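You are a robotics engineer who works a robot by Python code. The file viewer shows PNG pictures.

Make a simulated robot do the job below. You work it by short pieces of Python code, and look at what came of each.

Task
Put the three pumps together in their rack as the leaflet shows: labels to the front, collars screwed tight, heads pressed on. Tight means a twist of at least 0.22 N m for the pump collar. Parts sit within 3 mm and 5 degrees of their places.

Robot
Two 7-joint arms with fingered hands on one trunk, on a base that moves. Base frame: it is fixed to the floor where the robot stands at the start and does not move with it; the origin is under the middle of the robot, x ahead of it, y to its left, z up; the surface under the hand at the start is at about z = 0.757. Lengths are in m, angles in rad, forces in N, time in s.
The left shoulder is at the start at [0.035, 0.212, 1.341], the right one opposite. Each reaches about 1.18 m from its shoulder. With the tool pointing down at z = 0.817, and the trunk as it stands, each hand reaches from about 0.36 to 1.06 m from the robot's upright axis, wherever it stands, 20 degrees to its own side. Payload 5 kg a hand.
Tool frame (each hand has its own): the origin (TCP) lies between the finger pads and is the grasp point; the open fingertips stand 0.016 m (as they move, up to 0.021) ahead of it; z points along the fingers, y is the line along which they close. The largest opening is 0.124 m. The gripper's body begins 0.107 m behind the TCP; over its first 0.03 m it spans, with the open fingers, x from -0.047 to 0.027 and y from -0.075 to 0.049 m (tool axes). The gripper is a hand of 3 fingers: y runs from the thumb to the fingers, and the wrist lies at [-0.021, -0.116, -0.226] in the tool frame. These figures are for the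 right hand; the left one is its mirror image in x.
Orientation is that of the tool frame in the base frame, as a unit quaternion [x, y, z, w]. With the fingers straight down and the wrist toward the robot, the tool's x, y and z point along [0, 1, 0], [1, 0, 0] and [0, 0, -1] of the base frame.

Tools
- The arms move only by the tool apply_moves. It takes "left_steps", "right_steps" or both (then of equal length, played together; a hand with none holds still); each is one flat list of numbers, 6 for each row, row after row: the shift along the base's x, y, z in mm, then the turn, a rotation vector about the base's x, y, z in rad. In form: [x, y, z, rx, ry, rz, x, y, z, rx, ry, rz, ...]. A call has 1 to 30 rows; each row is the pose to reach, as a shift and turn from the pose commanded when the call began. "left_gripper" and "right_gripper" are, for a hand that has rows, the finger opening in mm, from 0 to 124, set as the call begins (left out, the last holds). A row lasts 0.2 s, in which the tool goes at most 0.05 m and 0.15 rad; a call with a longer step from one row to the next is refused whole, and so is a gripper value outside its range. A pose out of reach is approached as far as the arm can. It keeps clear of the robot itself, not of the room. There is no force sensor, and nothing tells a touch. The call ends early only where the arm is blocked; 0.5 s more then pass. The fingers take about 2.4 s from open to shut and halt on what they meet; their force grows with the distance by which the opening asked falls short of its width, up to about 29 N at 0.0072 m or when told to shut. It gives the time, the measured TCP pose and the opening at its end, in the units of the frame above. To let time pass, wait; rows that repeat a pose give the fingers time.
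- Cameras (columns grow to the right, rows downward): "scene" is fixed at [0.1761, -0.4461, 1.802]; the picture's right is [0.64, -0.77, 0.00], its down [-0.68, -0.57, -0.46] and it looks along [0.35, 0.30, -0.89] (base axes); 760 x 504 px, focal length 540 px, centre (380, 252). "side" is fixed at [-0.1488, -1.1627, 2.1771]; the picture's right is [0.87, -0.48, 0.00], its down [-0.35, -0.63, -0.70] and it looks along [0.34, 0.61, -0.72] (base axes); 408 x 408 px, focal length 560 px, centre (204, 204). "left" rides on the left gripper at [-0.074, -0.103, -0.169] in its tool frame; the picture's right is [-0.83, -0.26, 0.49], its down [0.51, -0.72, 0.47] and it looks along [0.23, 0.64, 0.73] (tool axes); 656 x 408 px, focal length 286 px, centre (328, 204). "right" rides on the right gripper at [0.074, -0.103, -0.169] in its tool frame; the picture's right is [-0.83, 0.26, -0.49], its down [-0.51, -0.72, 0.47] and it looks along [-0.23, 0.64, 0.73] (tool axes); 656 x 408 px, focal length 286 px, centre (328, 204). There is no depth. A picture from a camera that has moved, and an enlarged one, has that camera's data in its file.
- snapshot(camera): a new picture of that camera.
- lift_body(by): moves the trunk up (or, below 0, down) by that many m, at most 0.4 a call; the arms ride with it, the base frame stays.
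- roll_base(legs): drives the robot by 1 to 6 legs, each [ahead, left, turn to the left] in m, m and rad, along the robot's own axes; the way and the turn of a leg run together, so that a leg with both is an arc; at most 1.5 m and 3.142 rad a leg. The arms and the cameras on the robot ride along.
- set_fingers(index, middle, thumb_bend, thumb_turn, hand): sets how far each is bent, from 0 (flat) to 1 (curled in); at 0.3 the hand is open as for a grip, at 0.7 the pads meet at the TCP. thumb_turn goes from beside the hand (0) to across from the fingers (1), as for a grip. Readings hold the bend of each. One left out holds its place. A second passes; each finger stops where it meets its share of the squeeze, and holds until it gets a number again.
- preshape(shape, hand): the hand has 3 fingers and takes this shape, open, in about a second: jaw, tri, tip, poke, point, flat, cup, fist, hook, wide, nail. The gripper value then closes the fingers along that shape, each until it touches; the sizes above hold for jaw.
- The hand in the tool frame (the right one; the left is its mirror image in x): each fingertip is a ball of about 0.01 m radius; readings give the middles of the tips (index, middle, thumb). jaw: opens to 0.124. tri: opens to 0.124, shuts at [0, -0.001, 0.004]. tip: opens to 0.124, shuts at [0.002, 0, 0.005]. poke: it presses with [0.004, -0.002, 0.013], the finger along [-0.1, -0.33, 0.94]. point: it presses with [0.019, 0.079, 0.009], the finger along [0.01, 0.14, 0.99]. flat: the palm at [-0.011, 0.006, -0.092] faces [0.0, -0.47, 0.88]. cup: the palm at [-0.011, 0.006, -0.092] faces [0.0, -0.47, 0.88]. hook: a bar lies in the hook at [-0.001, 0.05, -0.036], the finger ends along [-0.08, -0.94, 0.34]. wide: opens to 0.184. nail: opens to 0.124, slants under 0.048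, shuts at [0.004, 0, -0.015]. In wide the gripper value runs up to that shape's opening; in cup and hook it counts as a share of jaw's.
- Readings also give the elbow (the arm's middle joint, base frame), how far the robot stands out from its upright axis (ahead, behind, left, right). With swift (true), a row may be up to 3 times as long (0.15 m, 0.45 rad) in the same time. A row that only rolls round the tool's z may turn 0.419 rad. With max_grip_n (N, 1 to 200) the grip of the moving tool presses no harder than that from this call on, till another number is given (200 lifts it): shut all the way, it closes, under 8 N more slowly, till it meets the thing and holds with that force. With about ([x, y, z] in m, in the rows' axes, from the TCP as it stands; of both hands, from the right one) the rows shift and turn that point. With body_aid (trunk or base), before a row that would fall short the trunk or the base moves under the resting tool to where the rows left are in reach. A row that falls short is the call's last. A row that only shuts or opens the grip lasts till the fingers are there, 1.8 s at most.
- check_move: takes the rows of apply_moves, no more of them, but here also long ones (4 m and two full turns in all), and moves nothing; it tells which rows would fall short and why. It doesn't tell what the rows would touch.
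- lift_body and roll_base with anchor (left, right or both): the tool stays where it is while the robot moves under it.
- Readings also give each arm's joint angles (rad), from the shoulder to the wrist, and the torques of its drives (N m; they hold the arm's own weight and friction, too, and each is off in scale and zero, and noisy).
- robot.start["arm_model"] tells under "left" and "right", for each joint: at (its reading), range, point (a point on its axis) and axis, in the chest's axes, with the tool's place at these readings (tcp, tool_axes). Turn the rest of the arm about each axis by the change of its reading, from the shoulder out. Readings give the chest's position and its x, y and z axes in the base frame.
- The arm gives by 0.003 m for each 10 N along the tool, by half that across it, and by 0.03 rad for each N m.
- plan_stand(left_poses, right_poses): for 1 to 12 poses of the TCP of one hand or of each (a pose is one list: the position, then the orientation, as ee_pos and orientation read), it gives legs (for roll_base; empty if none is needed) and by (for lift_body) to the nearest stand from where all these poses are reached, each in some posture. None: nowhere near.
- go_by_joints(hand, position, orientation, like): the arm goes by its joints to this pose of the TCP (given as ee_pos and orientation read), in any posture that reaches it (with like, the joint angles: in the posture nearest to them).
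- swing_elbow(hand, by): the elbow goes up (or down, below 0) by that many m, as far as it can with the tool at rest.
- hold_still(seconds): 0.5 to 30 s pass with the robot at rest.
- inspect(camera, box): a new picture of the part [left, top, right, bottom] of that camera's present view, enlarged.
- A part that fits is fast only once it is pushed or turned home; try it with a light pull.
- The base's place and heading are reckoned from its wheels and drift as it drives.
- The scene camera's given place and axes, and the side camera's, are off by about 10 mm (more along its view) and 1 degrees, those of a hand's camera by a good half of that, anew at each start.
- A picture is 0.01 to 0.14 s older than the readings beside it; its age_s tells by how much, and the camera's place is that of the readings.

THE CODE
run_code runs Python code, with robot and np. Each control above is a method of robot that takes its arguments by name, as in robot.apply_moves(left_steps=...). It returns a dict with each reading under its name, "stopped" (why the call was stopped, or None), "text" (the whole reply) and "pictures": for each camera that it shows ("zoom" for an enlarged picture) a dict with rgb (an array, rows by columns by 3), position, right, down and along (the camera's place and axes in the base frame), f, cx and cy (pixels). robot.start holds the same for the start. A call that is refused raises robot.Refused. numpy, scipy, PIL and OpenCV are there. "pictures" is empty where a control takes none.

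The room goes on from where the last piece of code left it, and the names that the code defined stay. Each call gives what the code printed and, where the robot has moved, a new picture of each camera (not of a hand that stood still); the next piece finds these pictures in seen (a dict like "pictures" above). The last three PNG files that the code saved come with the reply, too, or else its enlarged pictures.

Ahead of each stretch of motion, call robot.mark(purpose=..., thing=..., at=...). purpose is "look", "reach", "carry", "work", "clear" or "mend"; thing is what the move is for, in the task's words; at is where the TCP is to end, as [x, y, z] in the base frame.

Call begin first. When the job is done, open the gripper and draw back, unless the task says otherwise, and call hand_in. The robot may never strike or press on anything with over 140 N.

Request:
begin()

```text
The code runs in /workdir/runs/start0.
time_s: 0.0
left_ee_pos: [0.7018, 0.2061, 1.0472]
left_orientation: [0.707, 0.707, 0.0, 0.0]
left_gripper_width: 0.1233
left_shape: jaw
left_bend: [0.3, 0.3, 0.3, 0.97]
left_fingertips: [[-0.0085, 0.0711, 0.0046], [0.0159, 0.0708, 0.0048], [0.0005, -0.0718, 0.002]]
left_joint angles: [0.873, 0.553, -0.41, 2.009, 0.489, -1.71, 0.565]
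left_joint torques: [34.6, 12.61, 9.83, 11.78, -0.93, 1.11, 0.1]
left_elbow: [0.2962, 0.4509, 1.0182]
right_ee_pos: [0.6044, -0.3403, 1.0728]
right_orientation: [0.707, 0.707, 0.0, 0.001]
right_gripper_width: 0.1239
right_shape: jaw
right_bend: [0.3, 0.3, 0.3, 0.97]
right_fingertips: [[0.0085, 0.0714, 0.0042], [-0.0165, 0.0723, 0.0044], [-0.0001, -0.0722, 0.0021]]
right_joint angles: [0.639, 0.894, -0.161, 2.206, 0.773, -1.618, 0.576]
right_joint torques: [23.94, 21.04, 12.23, 6.84, -0.46, 1.09, 0.15]
right_elbow: [0.1759, -0.5799, 1.0711]
trunk travel left (down, up): [-0.525, 0.038]
robot x, y, heading: [-0.0009, 0.0009, 0.004]
stands out: [0.797, 0.26, 0.542, 0.678]
chest position: [0.0153, -0.0002, 1.3474]
chest axes: [[0.9646, 0.0, -0.2638], [0.0, 1.0, 0.0], [0.2638, 0.0, 0.9646]]
at 0 s; pictures: scene, right, left, side
```

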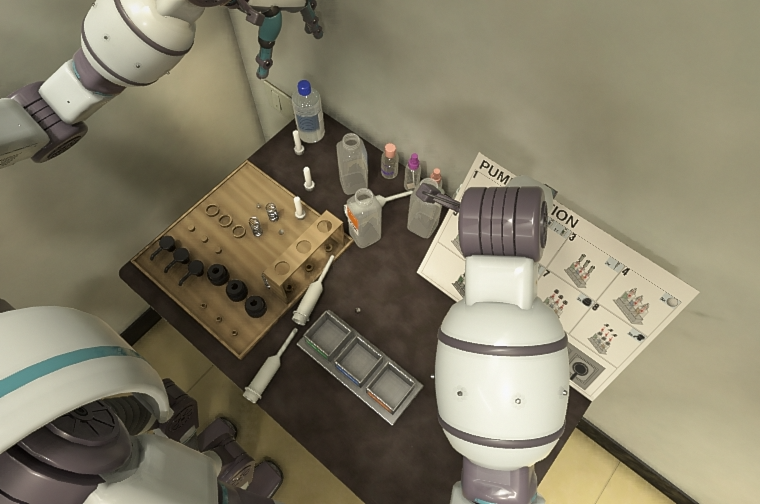

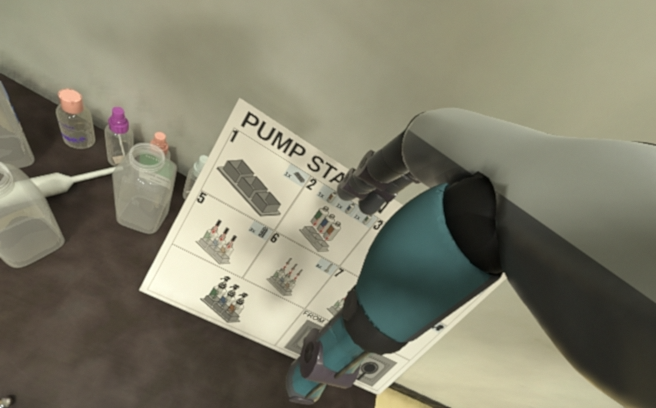

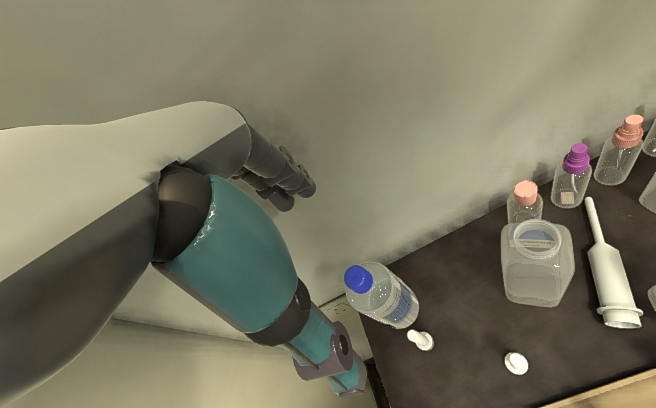

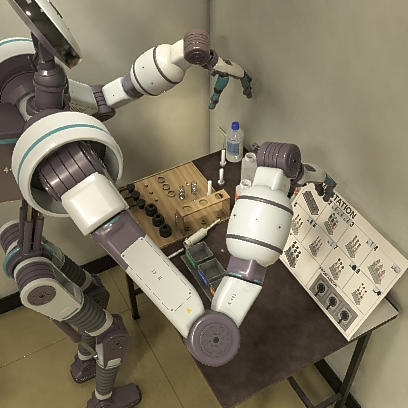

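```python
from PIL import Image
import numpy as np
print(robot.start.keys())
print(robot.start['arm_model'])
def save(p,name,scale=1):
    im=Image.fromarray(np.asarray(p['rgb']).astype('uint8'))
    if scale!=1: im=im.resize((int(im.width*scale),int(im.height*scale)),Image.LANCZOS)
    im.save(name)
def zoom(cam,box,name=None):
    r=robot.inspect(camera=cam,box=box)
    p=r['pictures']['zoom']
    if name: save(p,name)
    return p
z=zoom('side',[270,170,408,350],'a.png')
print({k:v for k,v in z.items() if k!='rgb'}, z['rgb'].shape)
z=zoom('scene',[530,200,710,410],'b.png')
z=zoom('right',[130,90,400,400],'c.png')
```

```text
dict_keys(['stopped', 'text', 'time_s', 'left_ee_pos', 'left_orientation', 'left_gripper_width', 'left_shape', 'left_bend', 'left_fingertips', 'left_joint angles', 'left_joint torques', 'left_elbow', 'right_ee_pos', 'right_orientation', 'right_gripper_width', 'right_shape', 'right_bend', 'right_fingertips', 'right_joint angles', 'right_joint torques', 'right_elbow', 'trunk travel left (down, up)', 'robot x, y, heading', 'stands out', 'chest position', 'chest axes', 'pictures', 'arm_model'])
{'left': {'at': [0.87232, 0.5524, -0.40963, 2.00957, 0.48887, -1.7106, 0.56496], 'range': [[-1.15192, 2.96706], [-0.40143, 2.56563], [-2.56563, 2.56563], [0.03491, 2.51327], [-2.86234, 2.86234], [-2.00713, 2.00713], [-3.00197, 3.00197]], 'point': [[0.02, 0.1279, 0.0], [0.02, 0.2117, 0.0], [0.1135, 0.287, -0.0786], [0.3588, 0.4506, -0.2415], [0.4482, 0.3876, -0.1451], [0.5689, 0.2285, 0.0792], [0.6124, 0.2285, 0.0455]], 'axis': [[0.0, -1.0, 0.0], [0.6431, 0.0, 0.7658], [-0.6519, -0.5247, 0.5474], [0.1125, -0.7808, -0.6145], [-0.4019, 0.5298, -0.7468], [-0.3274, -0.8448, -0.4231], [-0.7908, -0.0001, 0.6121]], 'slides': [False, False, False, False, False, False,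 False], 'tcp': [0.74, 0.2072, -0.1079], 'tool_axes': [[-0.0003, 1.0, -0.0003], [0.9647, 0.0004, 0.2632], [0.2632, -0.0002, -0.9647]]}, 'right': {'at': [0.63862, 0.89308, -0.16022, 2.20645, 0.77266, -1.61809, 0.57526], 'range': [[-1.15192, 2.96706], [-0.40143, 2.56563], [-2.56563, 2.56563], [0.03491, 2.51327], [-2.86234, 2.86234], [-2.00713, 2.00713], [-3.00197, 3.00197]], 'point': [[0.02, -0.128, 0.0], [0.02, -0.2117, 0.0], [0.0736, -0.3235, -0.0723], [0.2299, -0.5808, -0.2233], [0.3264, -0.5244, -0.1297], [0.4692, -0.3614, 0.0781], [0.5127, -0.3614, 0.0445]], 'axis': [[0.0, -1.0, 0.0], [-0.803, 0.0, -0.596], [0.3738, -0.779, -0.5035], [-0.3302, -0.619, 0.7126], [0.4756, 0.543, 0.6921], [0.3327, -0.8394, 0.4299], [0.7909, 0.0, -0.612]], 'slides': [False, False, False, False, False, False, False], 'tcp': [0.6403, -0.34, -0.1089], 'tool_axes': [[0.0003, 1.0, 0.0005], [0.9647, -0.0005, 0.2633], [0.2633, 0.0003, -0.9647]]}}
{'position': array([-0.1488, -1.1627,  2.1771]), 'right': array([ 0.8747, -0.4847,  0.    ]), 'down': array([-0.3477, -0.6274, -0.6967]), 'along': array([ 0.3377,  0.6094, -0.7173]), 'f': 1270.4, 'cx': -54.4, 'cy': 77.1, 'age_s': 0.09} (408, 408, 3)
at 0 s; pictures: a.png, b.png, c.png
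```

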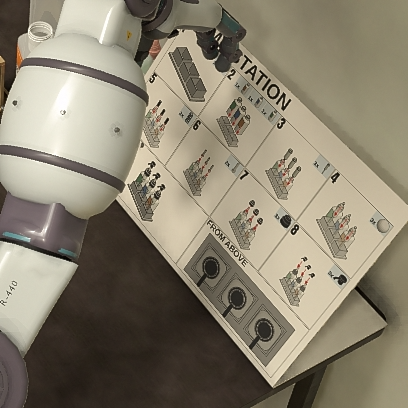

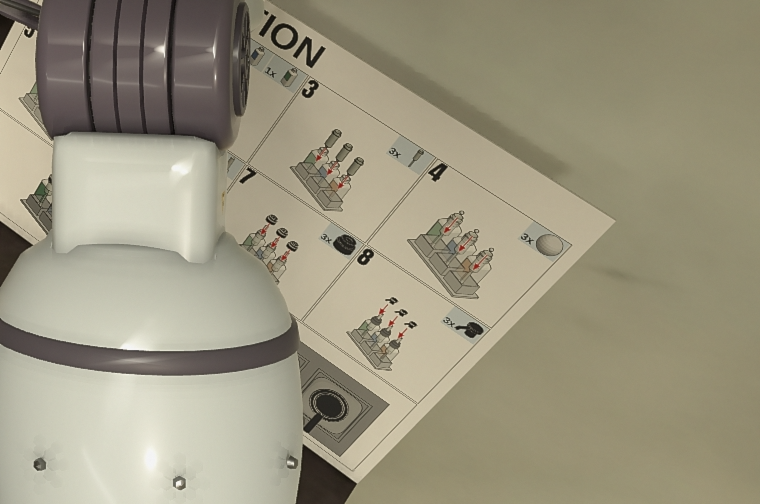

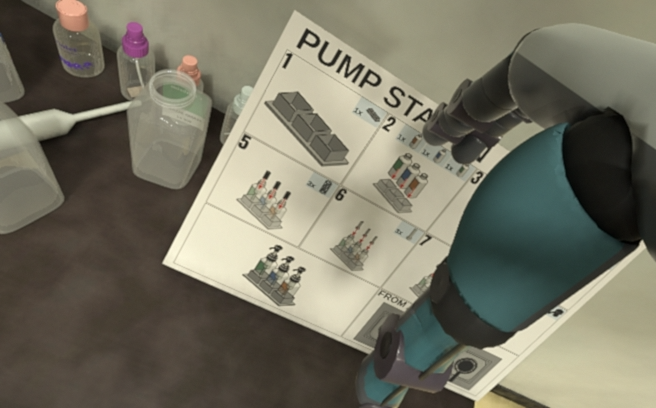

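```python
z=zoom('right',[200,130,310,230],'a.png')
z=zoom('right',[285,175,385,265],'b.png')
z=zoom('right',[180,200,340,330],'c.png')
```

```text
at 0 s; pictures: a.png, b.png, c.png
```

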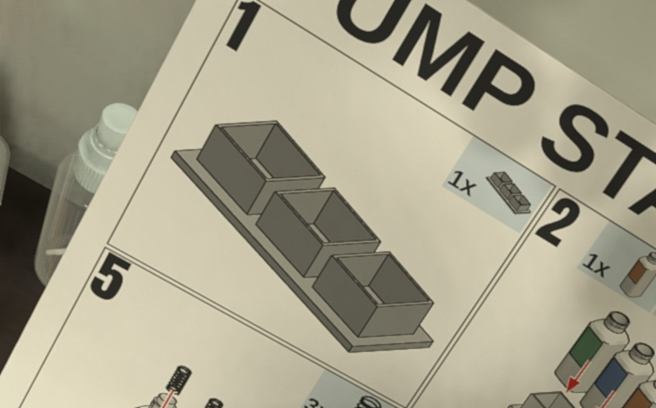

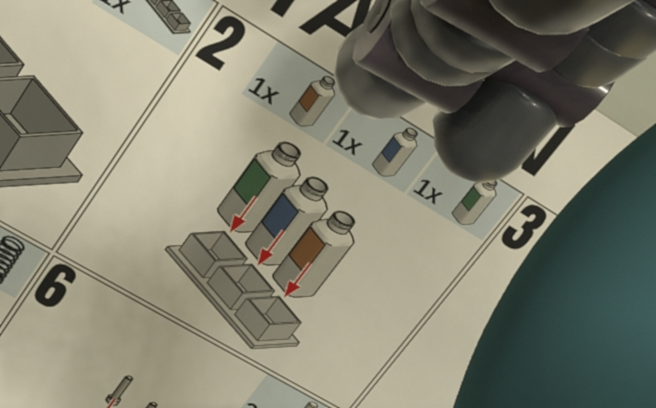

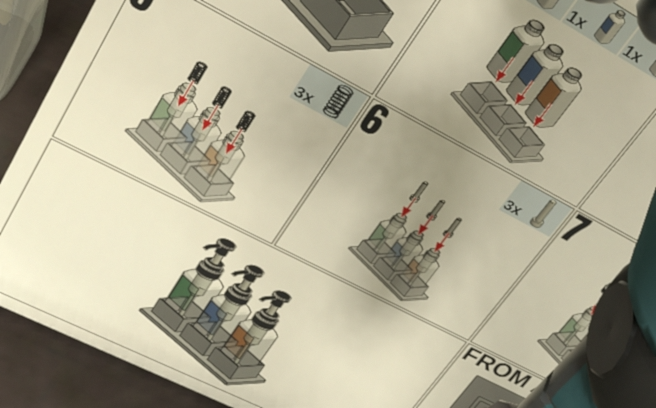

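```python
z=zoom('scene',[130,160,370,370],'a.png')
z=zoom('scene',[270,110,460,260],'b.png')
z=zoom('scene',[230,270,440,430],'c.png')
```

```text
at 0 s; pictures: a.png, b.png, c.png
```

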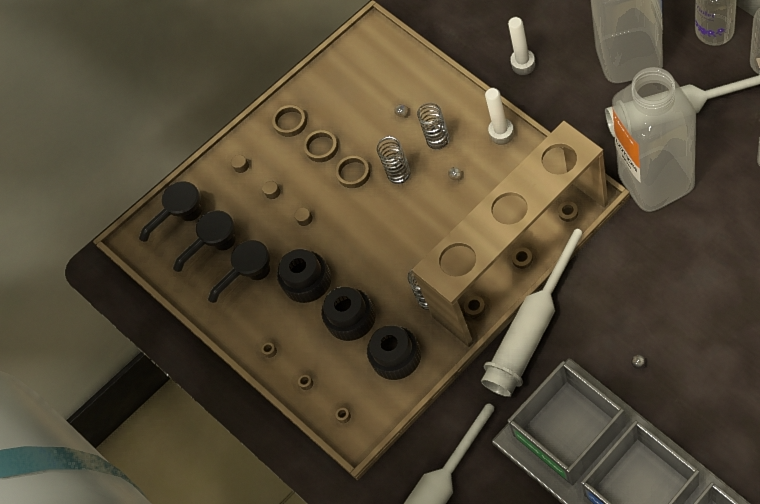

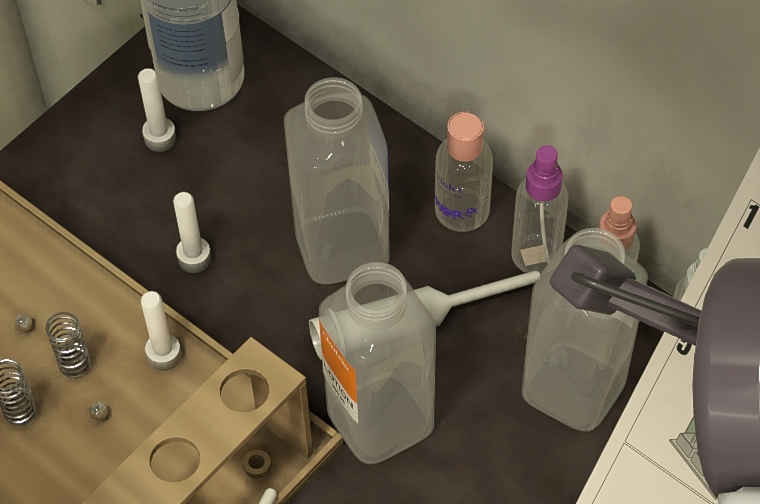

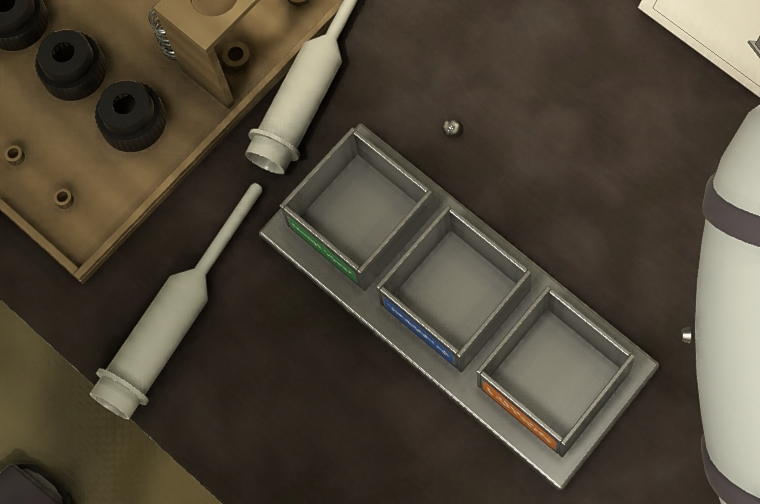

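```python
import time
z=zoom('scene',[560,235,650,295],'a.png')
z=zoom('scene',[610,265,700,335],'b.png')
z=zoom('scene',[570,300,660,375],'c.png')
```

```text
at 0 s; pictures: a.png, b.png, c.png
```

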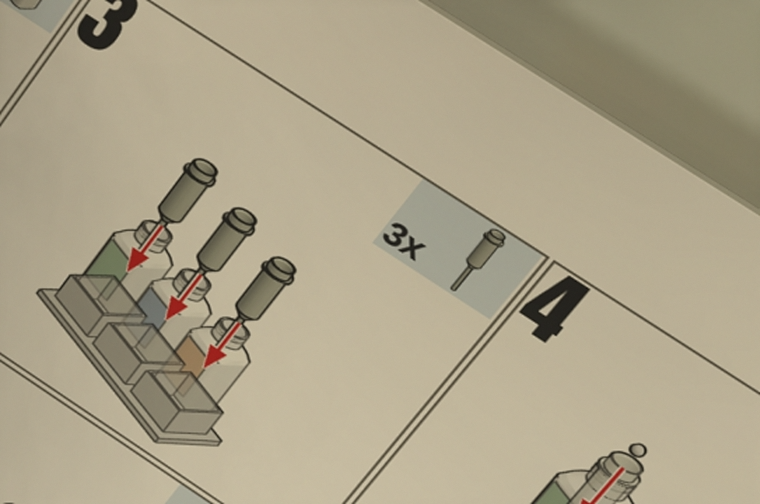

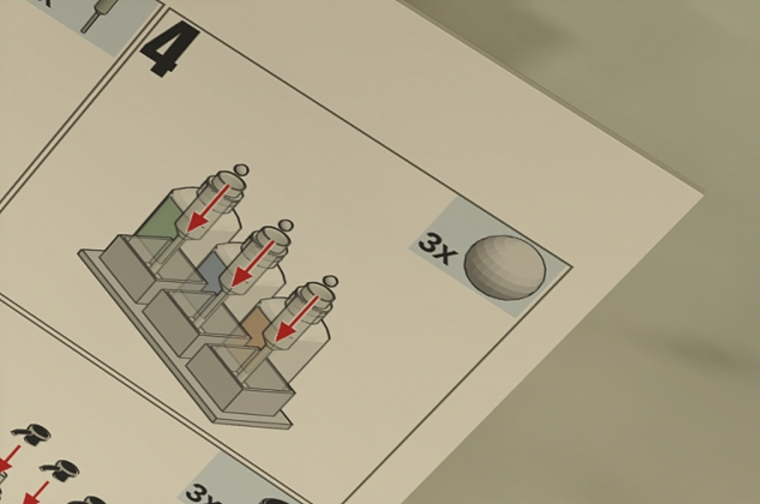

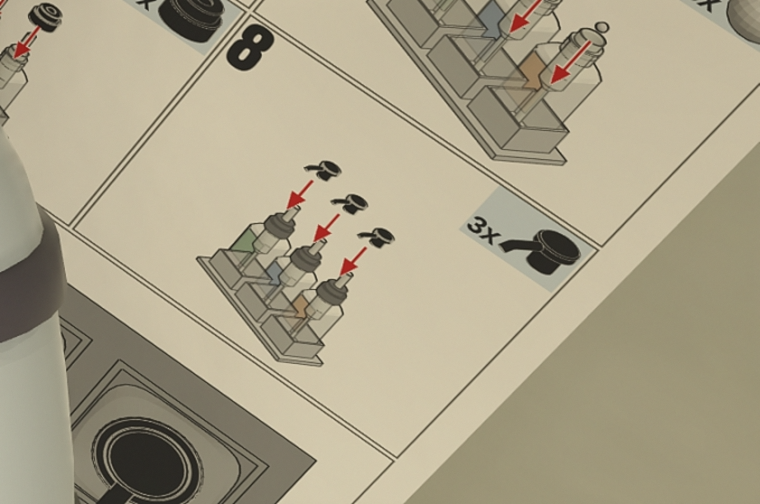

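```python
z=zoom('side',[305,255,385,345],'a.png')
z=zoom('right',[190,260,270,330],'b.png')
z=zoom('side',[315,215,385,285],'c.png')
```

```text
at 0 s; pictures: a.png, b.png, c.png
```

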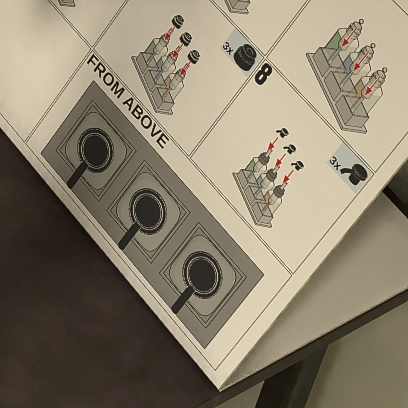

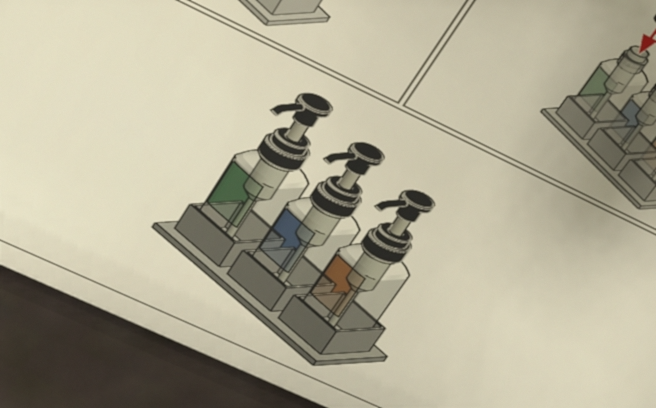

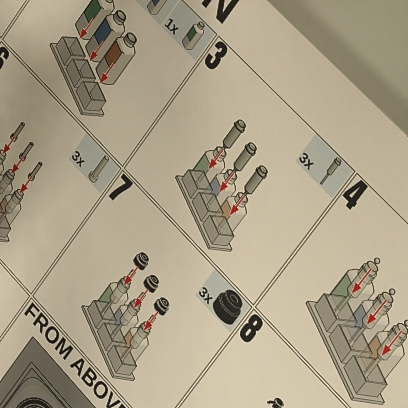

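```python
z=zoom('right',[185,210,285,272],'a.png')
z=zoom('right',[255,245,345,305],'b.png')
z=zoom('left',[340,180,656,380],'c.png')
```

```text
at 0 s; pictures: a.png, b.png, c.png
```

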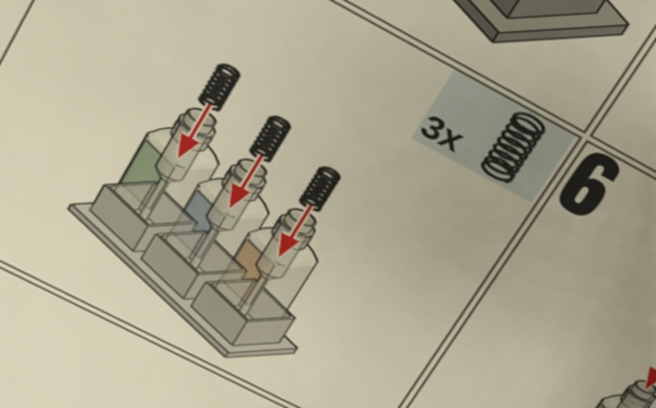

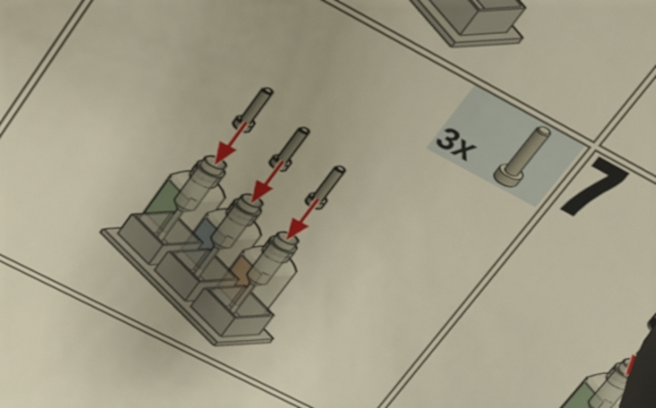

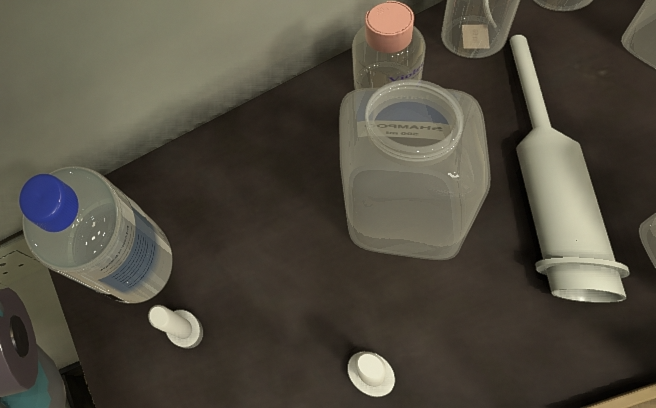

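```python
import cv2, pickle, os
from scipy.spatial.transform import Rotation as Rot
from scipy.optimize import least_squares
np.set_printoptions(precision=4,suppress=True,linewidth=150)
def camR(p):
    M=np.array([p['right'],p['down'],p['along']],float).T
    U,_,Vt=np.linalg.svd(M); return U@Vt
def ray(p,u,v):
    d=camR(p)@np.array([(u-p['cx'])/p['f'],(v-p['cy'])/p['f'],1.]); return np.array(p['position'],float),d/np.linalg.norm(d)
def onz(p,u,v,z):
    o,d=ray(p,u,v); return o+d*(z-o[2])/d[2]
def proj(p,X):
    X=np.asarray(X,float); c=(X-np.array(p['position']))@camR(p)
    return np.stack([p['cx']+p['f']*c[...,0]/c[...,2],p['cy']+p['f']*c[...,1]/c[...,2]],-1)
def tri(obs):
    A=np.zeros((3,3));b=np.zeros(3)
    for p,u,v in obs:
        o,d=ray(p,u,v);M=np.eye(3)-np.outer(d,d);A+=M;b+=M@o
    X=np.linalg.solve(A,b)
    return X,[np.linalg.norm(np.cross(X-ray(p,u,v)[0],ray(p,u,v)[1])) for p,u,v in obs]
S0=robot.start['pictures']
sc=S0['scene']
for n,(u,v) in dict(bottle_blue=(354,188),bottle_or=(366,238),bottle_gr=(422,228),rack_g=(329,338),rack_o=(391,389),tray_c1=(131,238),tray_c2=(241,357),tray_c3=(351,240),tray_c4=(250,161),ball=(358,310),h1=(300,320),h1t=(332,258),h2=(252,397),h2t=(296,329),p1=(299,150),p2=(308,187),p3=(300,215),col=(237,292),head=(182,260)).items():
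    print(n,onz(sc,u,v,0.757))
Z={}
Z['s_rack']=zoom('scene',[285,300,435,425],'a.png')
Z['s_tray1']=zoom('scene',[140,225,280,320],'b.png')
Z['s_tray2']=zoom('scene',[215,180,355,315],'c.png')
for k in Z: print(k,Z[k]['f'],Z[k]['cx'],Z[k]['cy'])
```

```text
bottle_blue [0.6839 0.0592 0.757 ]
bottle_or [ 0.601 -0.049  0.757]
bottle_gr [ 0.7008 -0.1281  0.757 ]
rack_g [ 0.3784 -0.1421  0.757 ]
rack_o [ 0.3796 -0.3029  0.757 ]
tray_c1 [0.2667 0.3493 0.757 ]
tray_c2 [ 0.2373 -0.0351  0.757 ]
tray_c3 [ 0.5759 -0.0269  0.757 ]
tray_c4 [0.5823 0.3011 0.757 ]
ball [ 0.4614 -0.1473  0.757 ]
h1 [ 0.3685 -0.0707  0.757 ]
h1t [ 0.5159 -0.0248  0.757 ]
h2 [ 0.1968 -0.1088  0.757 ]
h2t [ 0.3493 -0.0779  0.757 ]
p1 [0.6815 0.2342 0.757 ]
p2 [0.6172 0.1431 0.757 ]
p3 [0.5501 0.1043 0.757 ]
col [0.3284 0.074  0.757 ]
head [0.3035 0.2207 0.757 ]
s_rack 2178.2 460.6 -193.5
s_tray1 2866.1 1281.9 143.2
s_tray2 2016.9 734.7 268.8
at 0 s; pictures: a.png, b.png, c.png
```

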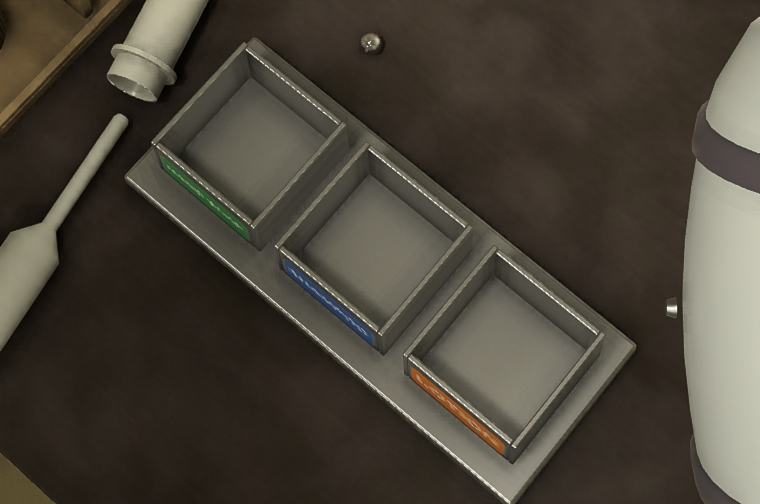

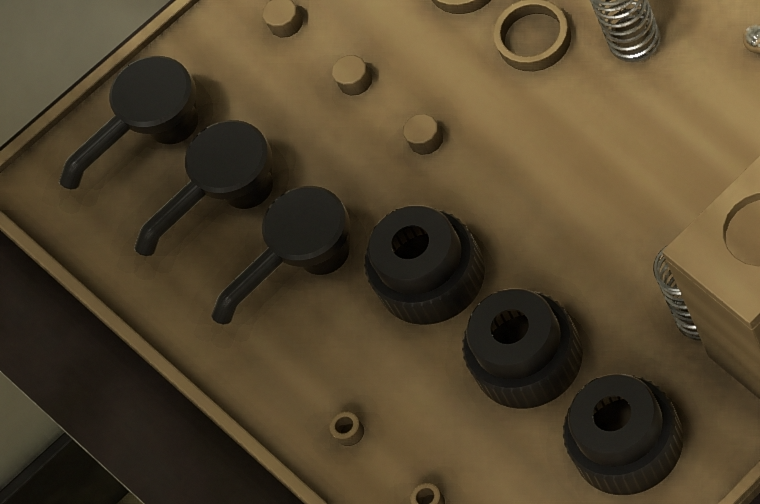

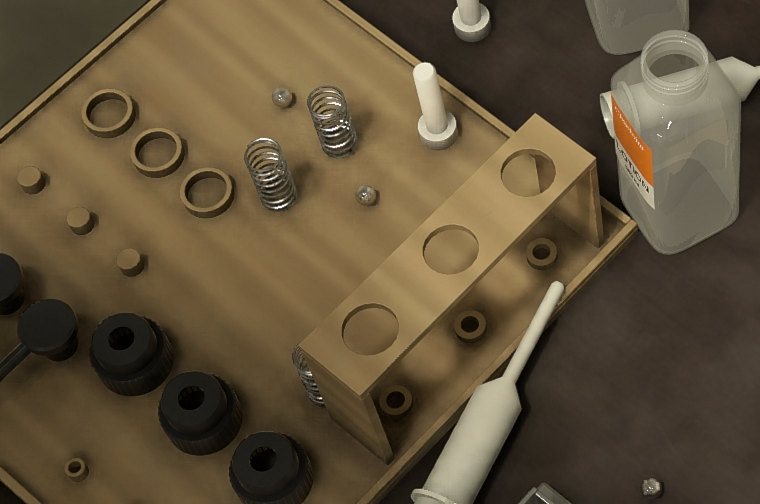

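```python
Z['d_hand']=zoom('side',[190,40,270,120],'a.png')
Z['d_tray']=zoom('side',[125,160,235,270],'b.png')
Z['d_bot']=zoom('side',[200,115,280,215],'c.png')
for n in 'abc':
    im=Image.open(n+'.png'); im.resize((im.width*2,im.height*2),Image.LANCZOS).save(n+'.png')
```

```text
at 0 s; pictures: a.png, b.png, c.png
```

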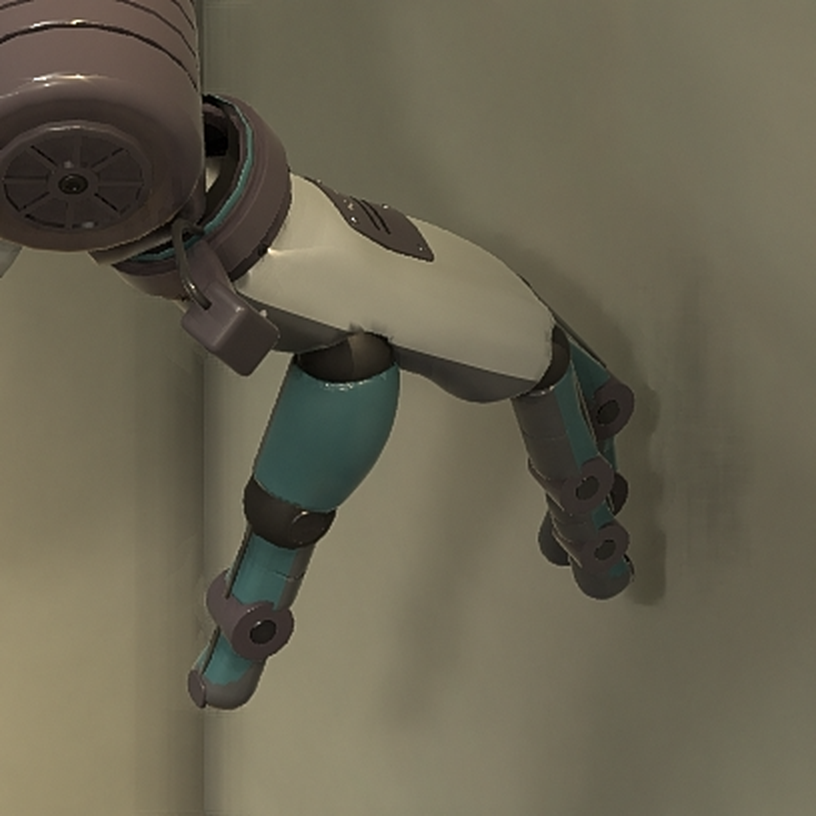

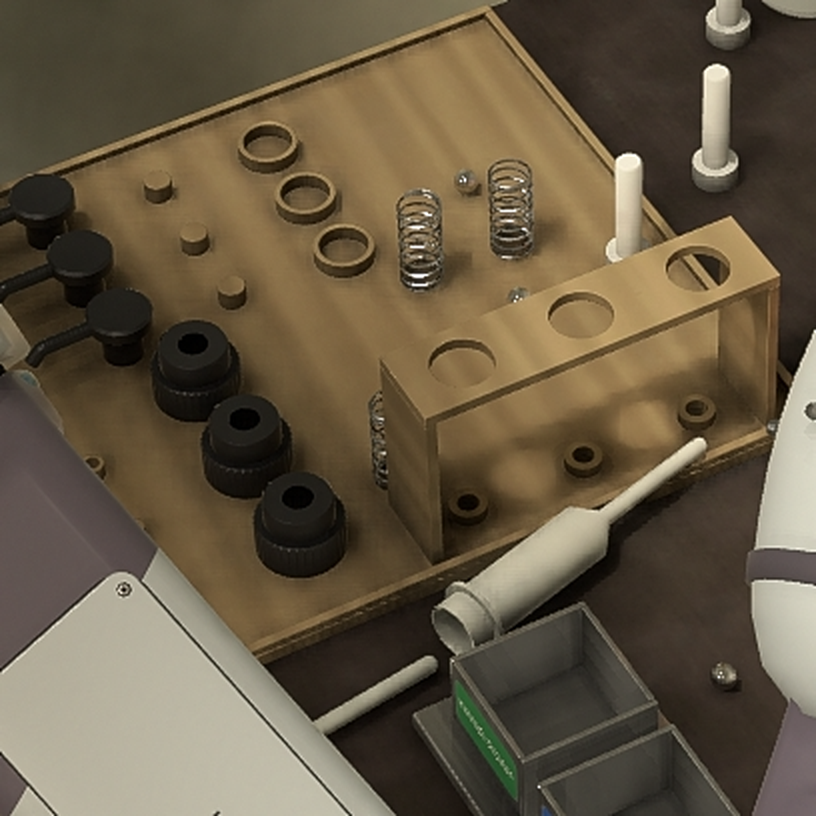

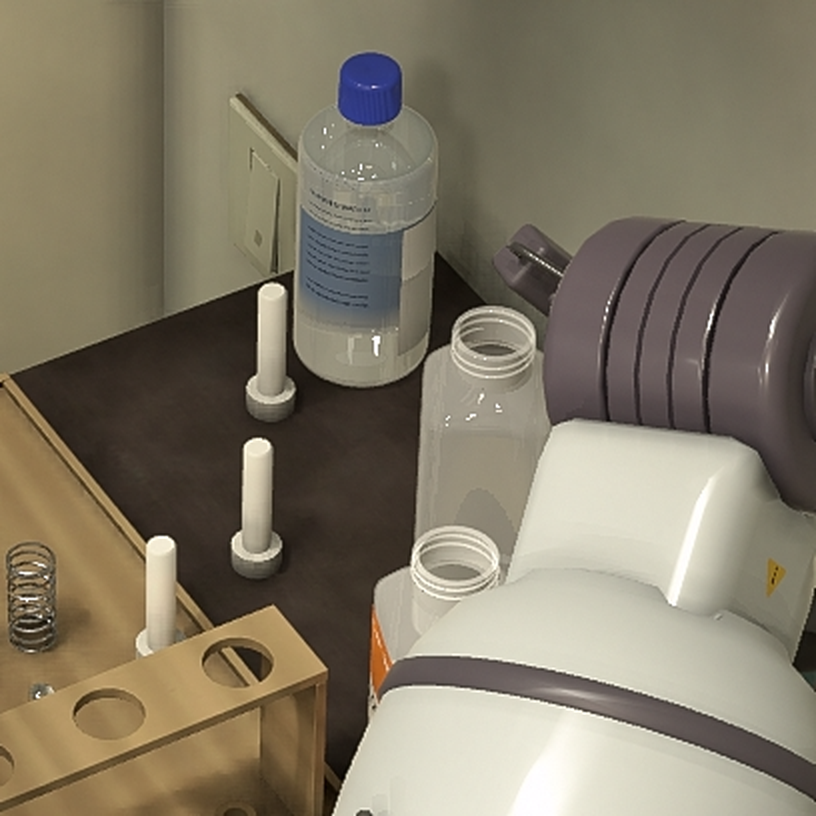

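```python
SZ=dict(scene=(760,504),side=(408,408),left=(656,408),right=(656,408))
def hires(cam,box=None,k=4):
    W,H=SZ[cam]
    if box is None: box=[0,0,W,H]
    box=[max(0,int(box[0])),max(0,int(box[1])),min(W,int(box[2])),min(H,int(box[3]))]
    tw,th=W/k,H/k
    out=np.zeros(((box[3]-box[1])*k,(box[2]-box[0])*k,3),np.uint8)
    base=dict(scene=(540,380,252),side=(560,204,204),left=(286,328,204),right=(286,328,204))[cam]
    res=None
    y=box[1]
    while y<box[3]:
        x=box[0]
        while x<box[2]:
            xx=min(x,W-tw); yy=min(y,H-th)
            p=robot.inspect(camera=cam,box=[xx,yy,xx+tw,yy+th])['pictures']['zoom']
            if res is None:
                res={kk:p[kk] for kk in ('position','right','down','along')}
                res.update(f=base[0]*k,cx=(base[1]-box[0])*k,cy=(base[2]-box[1])*k,cam=cam)
            s=res['f']/p['f']
            M=np.array([[s,0,res['cx']-0.5-s*(p['cx']-0.5)],[0,s,res['cy']-0.5-s*(p['cy']-0.5)]])
            w=cv2.warpAffine(np.asarray(p['rgb']).astype(np.uint8),M,(out.shape[1],out.shape[0]),flags=cv2.INTER_LINEAR,borderMode=cv2.BORDER_REPLICATE)
            m=cv2.warpAffine(np.ones((H,W),np.uint8),M,(out.shape[1],out.shape[0]),flags=cv2.INTER_NEAREST)
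            out[m>0]=w[m>0]
            x+=tw-1
        y+=th-1
    res['rgb']=out
    return res
t=time.time()
p=robot.inspect(camera='scene',box=[100,100,290,226])['pictures']['zoom'];print(time.time()-t,p['f'],p['cx'],p['cy'])
p=robot.inspect(camera='scene',box=[100.3,100.3,226.97,184.3])['pictures']['zoom'];print(time.time()-t,p['f'],p['cx'],p['cy'])
p=robot.inspect(camera='left',box=[100,100,264,202])['pictures']['zoom'];print(time.time()-t,p['f'],p['cx'],p['cy'])
p=robot.inspect(camera='side',box=[100,100,168,168])['pictures']['zoom'];print(time.time()-t,p['f'],p['cx'],p['cy'])
print(robot.inspect(camera='side',box=[100,100,168,168])['text'])
for c in S0: print(c,{k:v for k,v in S0[c].items() if k!='rgb'})
```

```text
1.0236930847167969 2160.9 1120.0 608.0
1.6406328678131104 3240.5 1677.8 910.0
2.1288201808929443 1144.5 912.0 416.0
2.474337339401245 3362.9 624.0 624.0
6.00 times; it has an f, cx and cy of its own
scene {'position': array([ 0.1761, -0.4461,  1.802 ]), 'right': array([ 0.6429, -0.7659,  0.    ]), 'down': array([-0.6789, -0.5699, -0.463 ]), 'along': array([ 0.3546,  0.2977, -0.8864]), 'f': 540.2, 'cx': 380.0, 'cy': 252.0, 'age_s': 0.069}
right {'position': array([ 0.5023, -0.2672,  1.2417]), 'right': array([ 0.2615, -0.8311,  0.4907]), 'down': array([-0.7219, -0.5059, -0.4721]), 'along': array([ 0.6406, -0.2308, -0.7323]), 'f': 286.1, 'cx': 328.0, 'cy': 204.0, 'age_s': 0.027}
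left {'position': array([0.5957, 0.1321, 1.2161]), 'right': array([-0.2611, -0.8305, -0.4921]), 'down': array([-0.7219,  0.5065, -0.4716]), 'along': array([ 0.6408,  0.2321, -0.7318]), 'f': 286.1, 'cx': 328.0, 'cy': 204.0, 'age_s': 0.034}
side {'position': array([-0.1488, -1.1627,  2.1771]), 'right': array([ 0.8747, -0.4847,  0.    ]), 'down': array([-0.3477, -0.6274, -0.6967]), 'along': array([ 0.3377,  0.6094, -0.7173]), 'f': 560.5, 'cx': 204.0, 'cy': 204.0, 'age_s': 0.09}
at 0 s; pictures: 028_zoom.png, 029_zoom.png, 030_zoom.png
```

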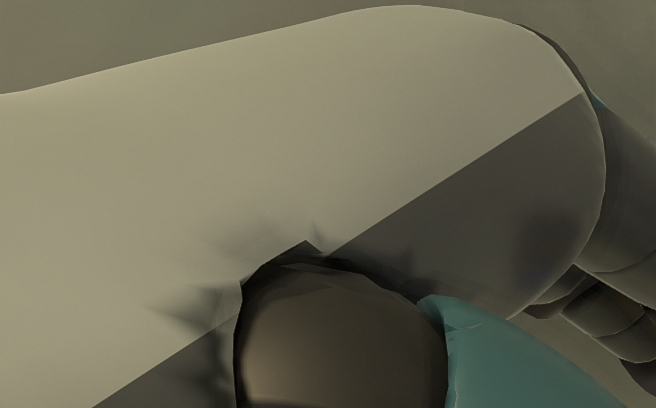

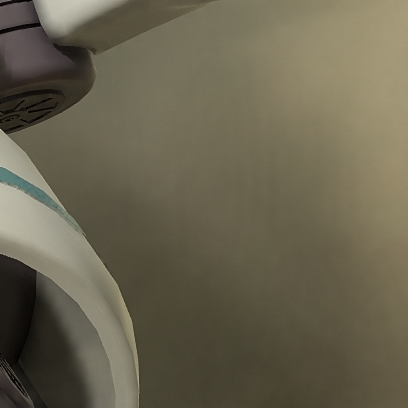

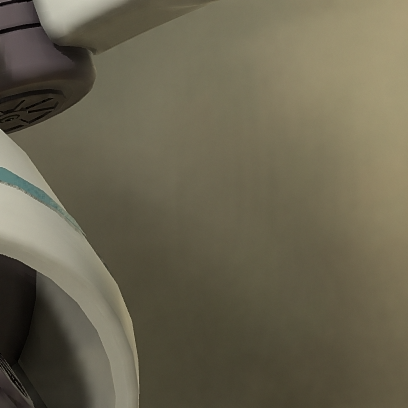

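```python
BASEF=dict(scene=(540.2,380,252),side=(560.5,204,204),left=(286.12,328,204),right=(286.12,328,204))
def hires(cam,box=None,k=4):
    W,H=SZ[cam]
    if box is None: box=[0,0,W,H]
    box=[max(0,int(box[0])),max(0,int(box[1])),min(W,int(box[2])),min(H,int(box[3]))]
    tw,th=W/k,H/k
    out=np.zeros(((box[3]-box[1])*k,(box[2]-box[0])*k,3),np.uint8)
    base=BASEF[cam]; res=None; y=box[1]
    while y<box[3]:
        x=box[0]
        while x<box[2]:
            xx=min(x,W-tw); yy=min(y,H-th)
            p=robot.inspect(camera=cam,box=[xx,yy,xx+tw,yy+th])['pictures']['zoom']
            if res is None:
                res={kk:p[kk] for kk in ('position','right','down','along')}
                res.update(f=base[0]*k,cx=(base[1]-box[0])*k,cy=(base[2]-box[1])*k,cam=cam)
            s=res['f']/p['f']
            M=np.array([[s,0,res['cx']-0.5-s*(p['cx']-0.5)],[0,s,res['cy']-0.5-s*(p['cy']-0.5)]])
            w=cv2.warpAffine(np.asarray(p['rgb']).astype(np.uint8),M,(out.shape[1],out.shape[0]),flags=cv2.INTER_LINEAR,borderMode=cv2.BORDER_REPLICATE)
            m=cv2.warpAffine(np.ones((H,W),np.uint8),M,(out.shape[1],out.shape[0]),flags=cv2.INTER_NEAREST)
            out[m>0]=w[m>0]
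            if x+tw>=box[2]: break
            x+=tw-1
        if y+th>=box[3]: break
        y+=th-1
    res['rgb']=out
    return res
def view(p,box=None,name='a.png',maxw=1000,grid=100,pts=None,lines=None,gain=1.0):
    img=np.asarray(p['rgb']).astype(np.uint8)
    if box is None: box=[0,0,img.shape[1],img.shape[0]]
    box=[int(max(0,box[0])),int(max(0,box[1])),int(min(img.shape[1],box[2])),int(min(img.shape[0],box[3]))]
    c=img[box[1]:box[3],box[0]:box[2]]
    if gain!=1: c=(255*(c/255.)**(1/gain)).astype(np.uint8)
    s=maxw/max(c.shape[:2])
    c=cv2.resize(c,None,fx=s,fy=s,interpolation=cv2.INTER_CUBIC if s>1 else cv2.INTER_AREA).copy()
    T=lambda q:(int(round(((q[0]-box[0])*s-0.5)*16)),int(round(((q[1]-box[1])*s-0.5)*16)))
    if grid:
        for x in range(-(-box[0]//grid)*grid,box[2],grid):
            X=int((x-box[0])*s); cv2.line(c,(X,0),(X,8),(255,255,0),1); cv2.putText(c,str(x),(X+2,20),0,0.4,(255,255,0),1)
            for y in range(-(-box[1]//grid)*grid,box[3],grid):
                cv2.drawMarker(c,(X,int((y-box[1])*s)),(255,255,0),cv2.MARKER_CROSS,5,1)
        for y in range(-(-box[1]//grid)*grid,box[3],grid):
            Y=int((y-box[1])*s); cv2.line(c,(0,Y),(8,Y),(255,255,0),1); cv2.putText(c,str(y),(10,Y+4),0,0.4,(255,255,0),1)
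    if pts is not None:
        for q in pts:
            if np.all(np.abs(q)<1e5): cv2.circle(c,T(q),3*16,(255,0,0),1,cv2.LINE_AA,4)
    if lines is not None:
        cols=[(255,0,0),(0,255,0),(0,200,255),(255,0,255)]
        for i,L in enumerate(lines):
            col=cols[0]
            if isinstance(L,tuple): L,ci=L; col=cols[ci]
            if np.all(np.abs(L)<1e5): cv2.polylines(c,[np.array([T(q) for q in L],np.int32)],False,col,1,cv2.LINE_AA,4)
    if name: Image.fromarray(c).save(name)
    return c
M={}
M['sc0']=hires('scene',[115,70,490,440],6)
M['sd0']=hires('side',[120,110,300,320],6)
M['l0']=hires('left',[330,100,656,408],4)
M['r0']=hires('right',[0,60,326,408],4)
view(M['sc0'],None,'a.png',1400,200); view(M['l0'],None,'b.png');view(M['r0'],None,'c.png')
```

```text
at 0 s; pictures: a.png, b.png, c.png
```

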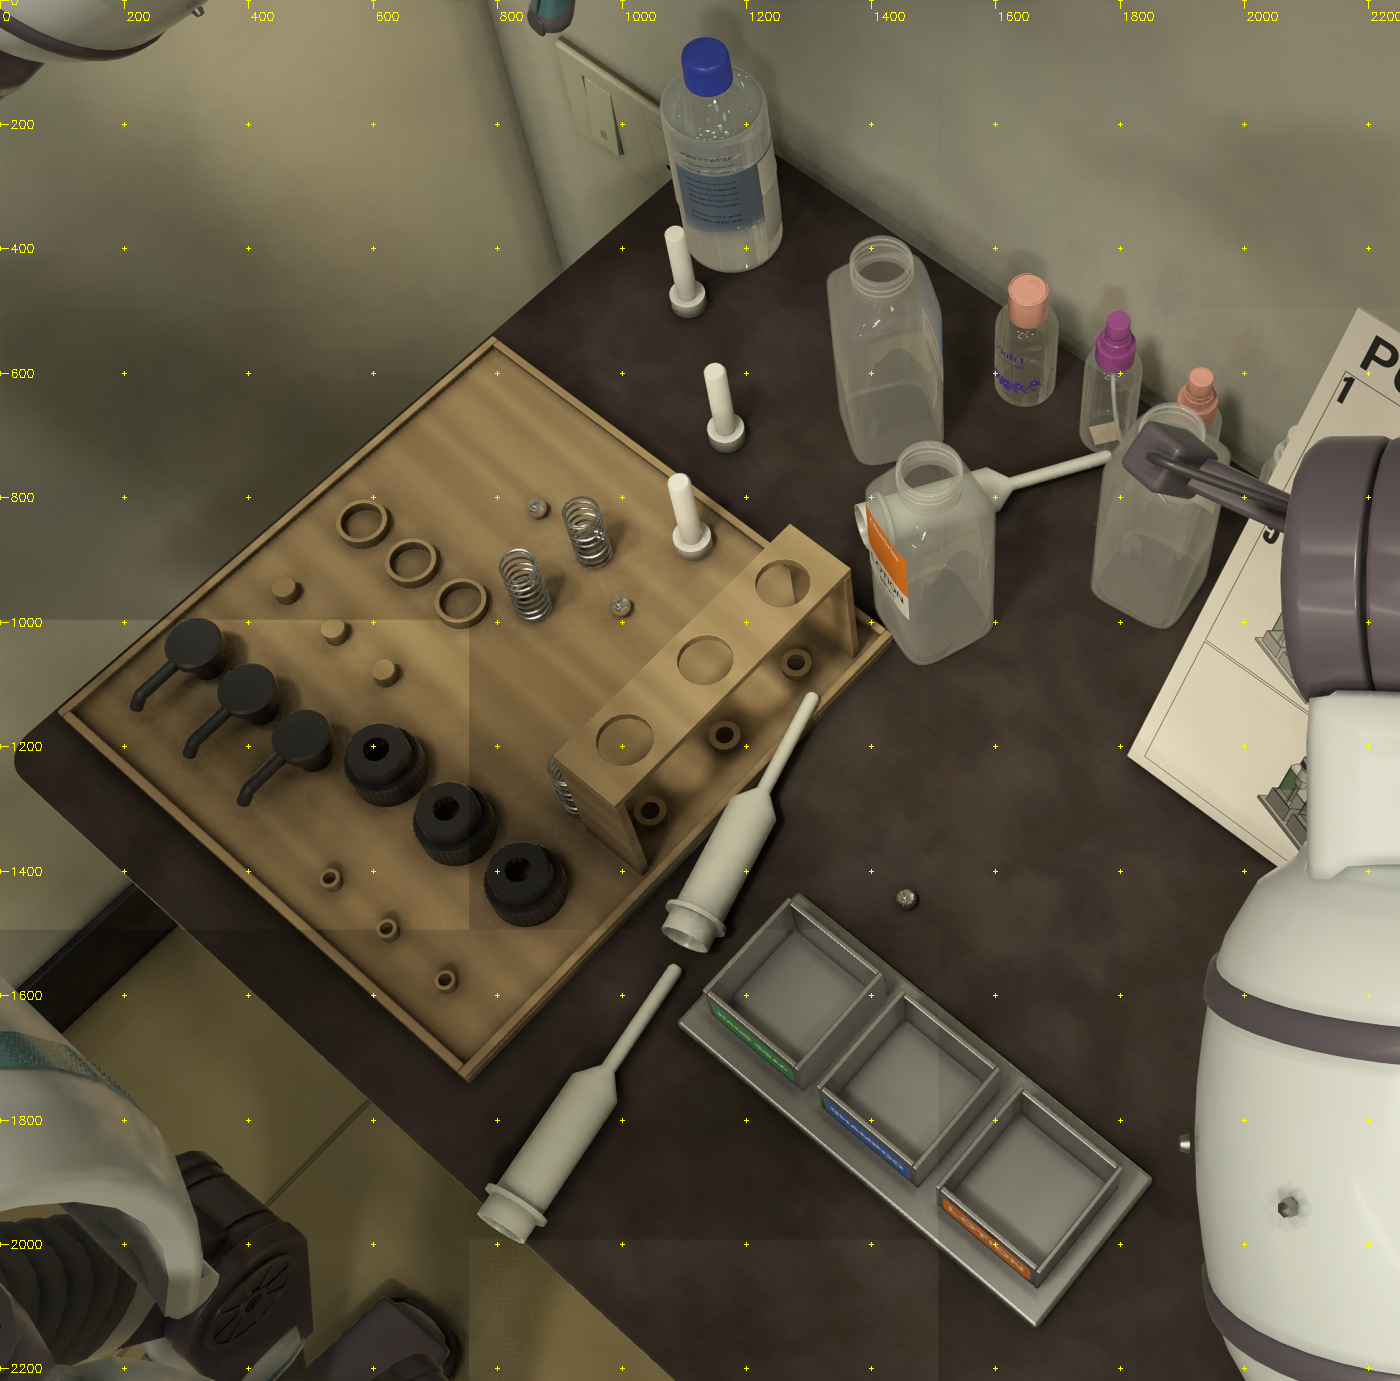

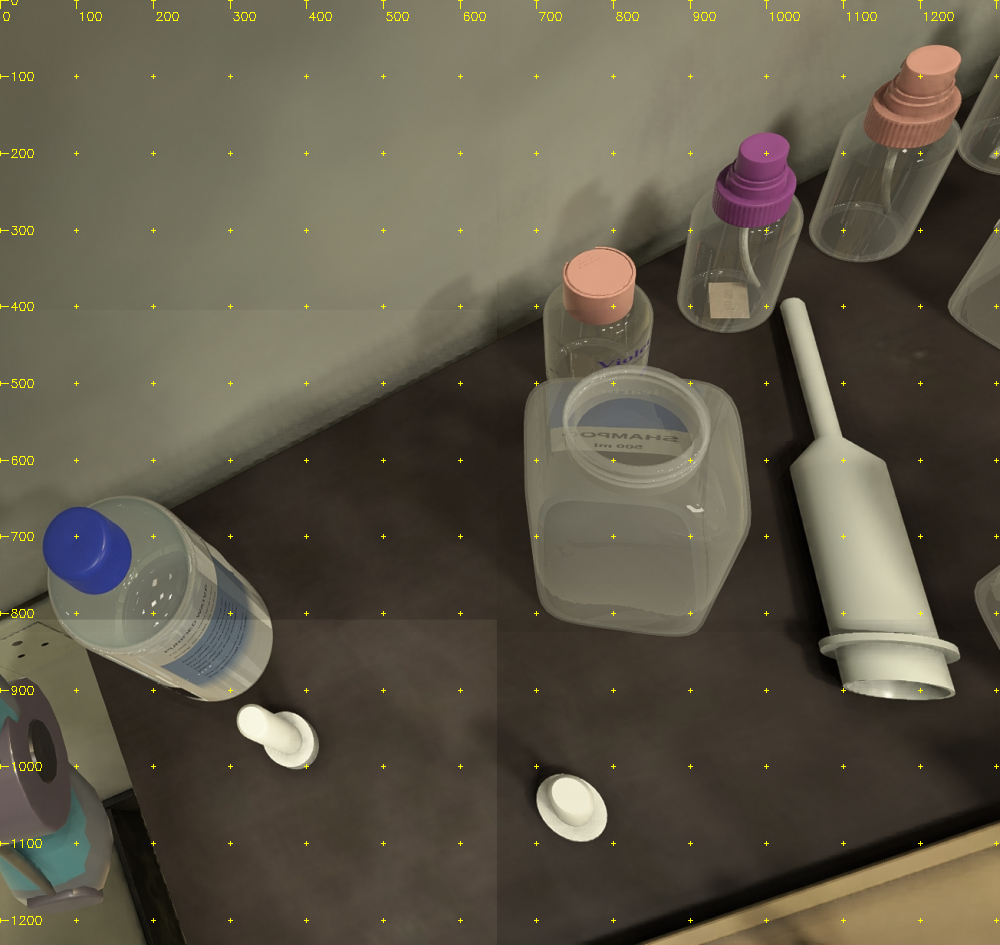

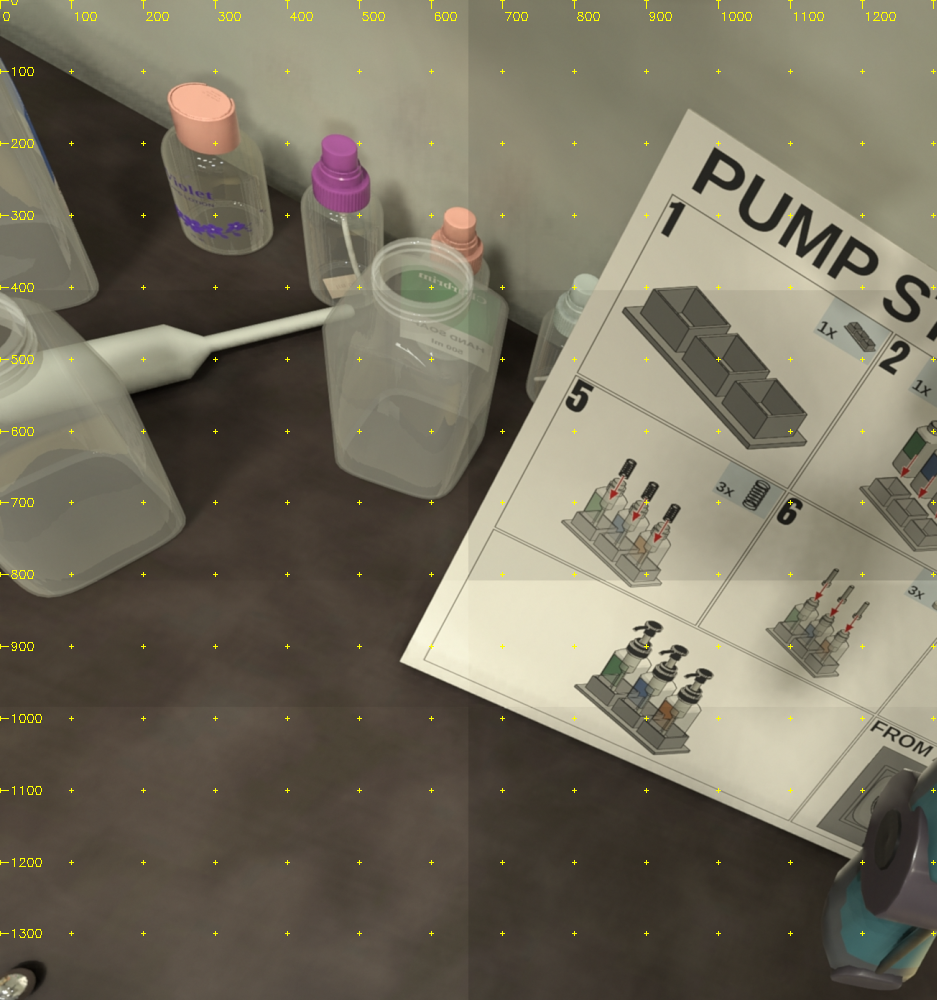

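```python
def sheet(items,name='a.png',r=40,s=3,cols=5,gain=1.2):
    tiles=[]
    for lab,p,(u,v) in items:
        A=np.array([[s,0,r*s-0.5-s*(u-0.5)],[0,s,r*s-0.5-s*(v-0.5)]],float)
        c=cv2.warpAffine(np.asarray(p['rgb']).astype(np.uint8),A,(2*r*s,2*r*s),flags=cv2.INTER_CUBIC)
        c=(255*(c/255.)**(1/gain)).astype(np.uint8).copy()
        m=r*s
        for k in range(-r//10+1,r//10):
            cv2.line(c,(m+k*10*s,m-2),(m+k*10*s,m+2),(255,0,0),1); cv2.line(c,(m-2,m+k*10*s),(m+2,m+k*10*s),(255,0,0),1)
        cv2.drawMarker(c,(m,m),(255,0,0),cv2.MARKER_CROSS,9,1)
        cv2.putText(c,f'{lab} {u:.0f},{v:.0f}',(2,12),0,0.42,(255,255,0),1)
        cv2.rectangle(c,(0,0),(2*m-1,2*m-1),(0,0,0),1)
        tiles.append(c)
    while len(tiles)%cols: tiles.append(np.zeros_like(tiles[0]))
    Image.fromarray(np.vstack([np.hstack(tiles[i:i+cols]) for i in range(0,len(tiles),cols)])).save(name)
OB={}
def add(img,s,**kw):
    for k,v in kw.items(): OB[(img,k)]=np.array(v,float)*s
add('sc0',2250/1400,wcap=(706,53),violet=(1028,289),purple=(1119,322),salmon=(1201,378),nblue=(881,260),norange=(929,466),p1=(675,234),p2=(715,371),p3=(679,482),lf1=(1128,756),lf2=(1359,308),ball3=(907,899),ball1=(537,508),st1=(790,524),st2=(850,570),st3=(616,806),st4=(552,757),tr4=(494,338))
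add('l0',1.304,wcap=(78,540),violet=(600,271),purple=(765,148),salmon=(934,61),nblue=(636,417),p1=(252,722),p2=(572,799))
add('r0',1.392,violet=(201,101),purple=(339,148),salmon=(459,218),lf1=(400,661),lf2=(689,109),ball3=(12,986))
sheet([(k[0]+k[1],M[k[0]],v) for k,v in OB.items() if k[0]=='sc0'],'a.png')
sheet([(k[0]+k[1],M[k[0]],v) for k,v in OB.items() if k[0]!='sc0'],'b.png',r=60,s=2)
view(M['sd0'],None,'c.png',1260)
```

```text
at 0 s; pictures: a.png, b.png, c.png
```

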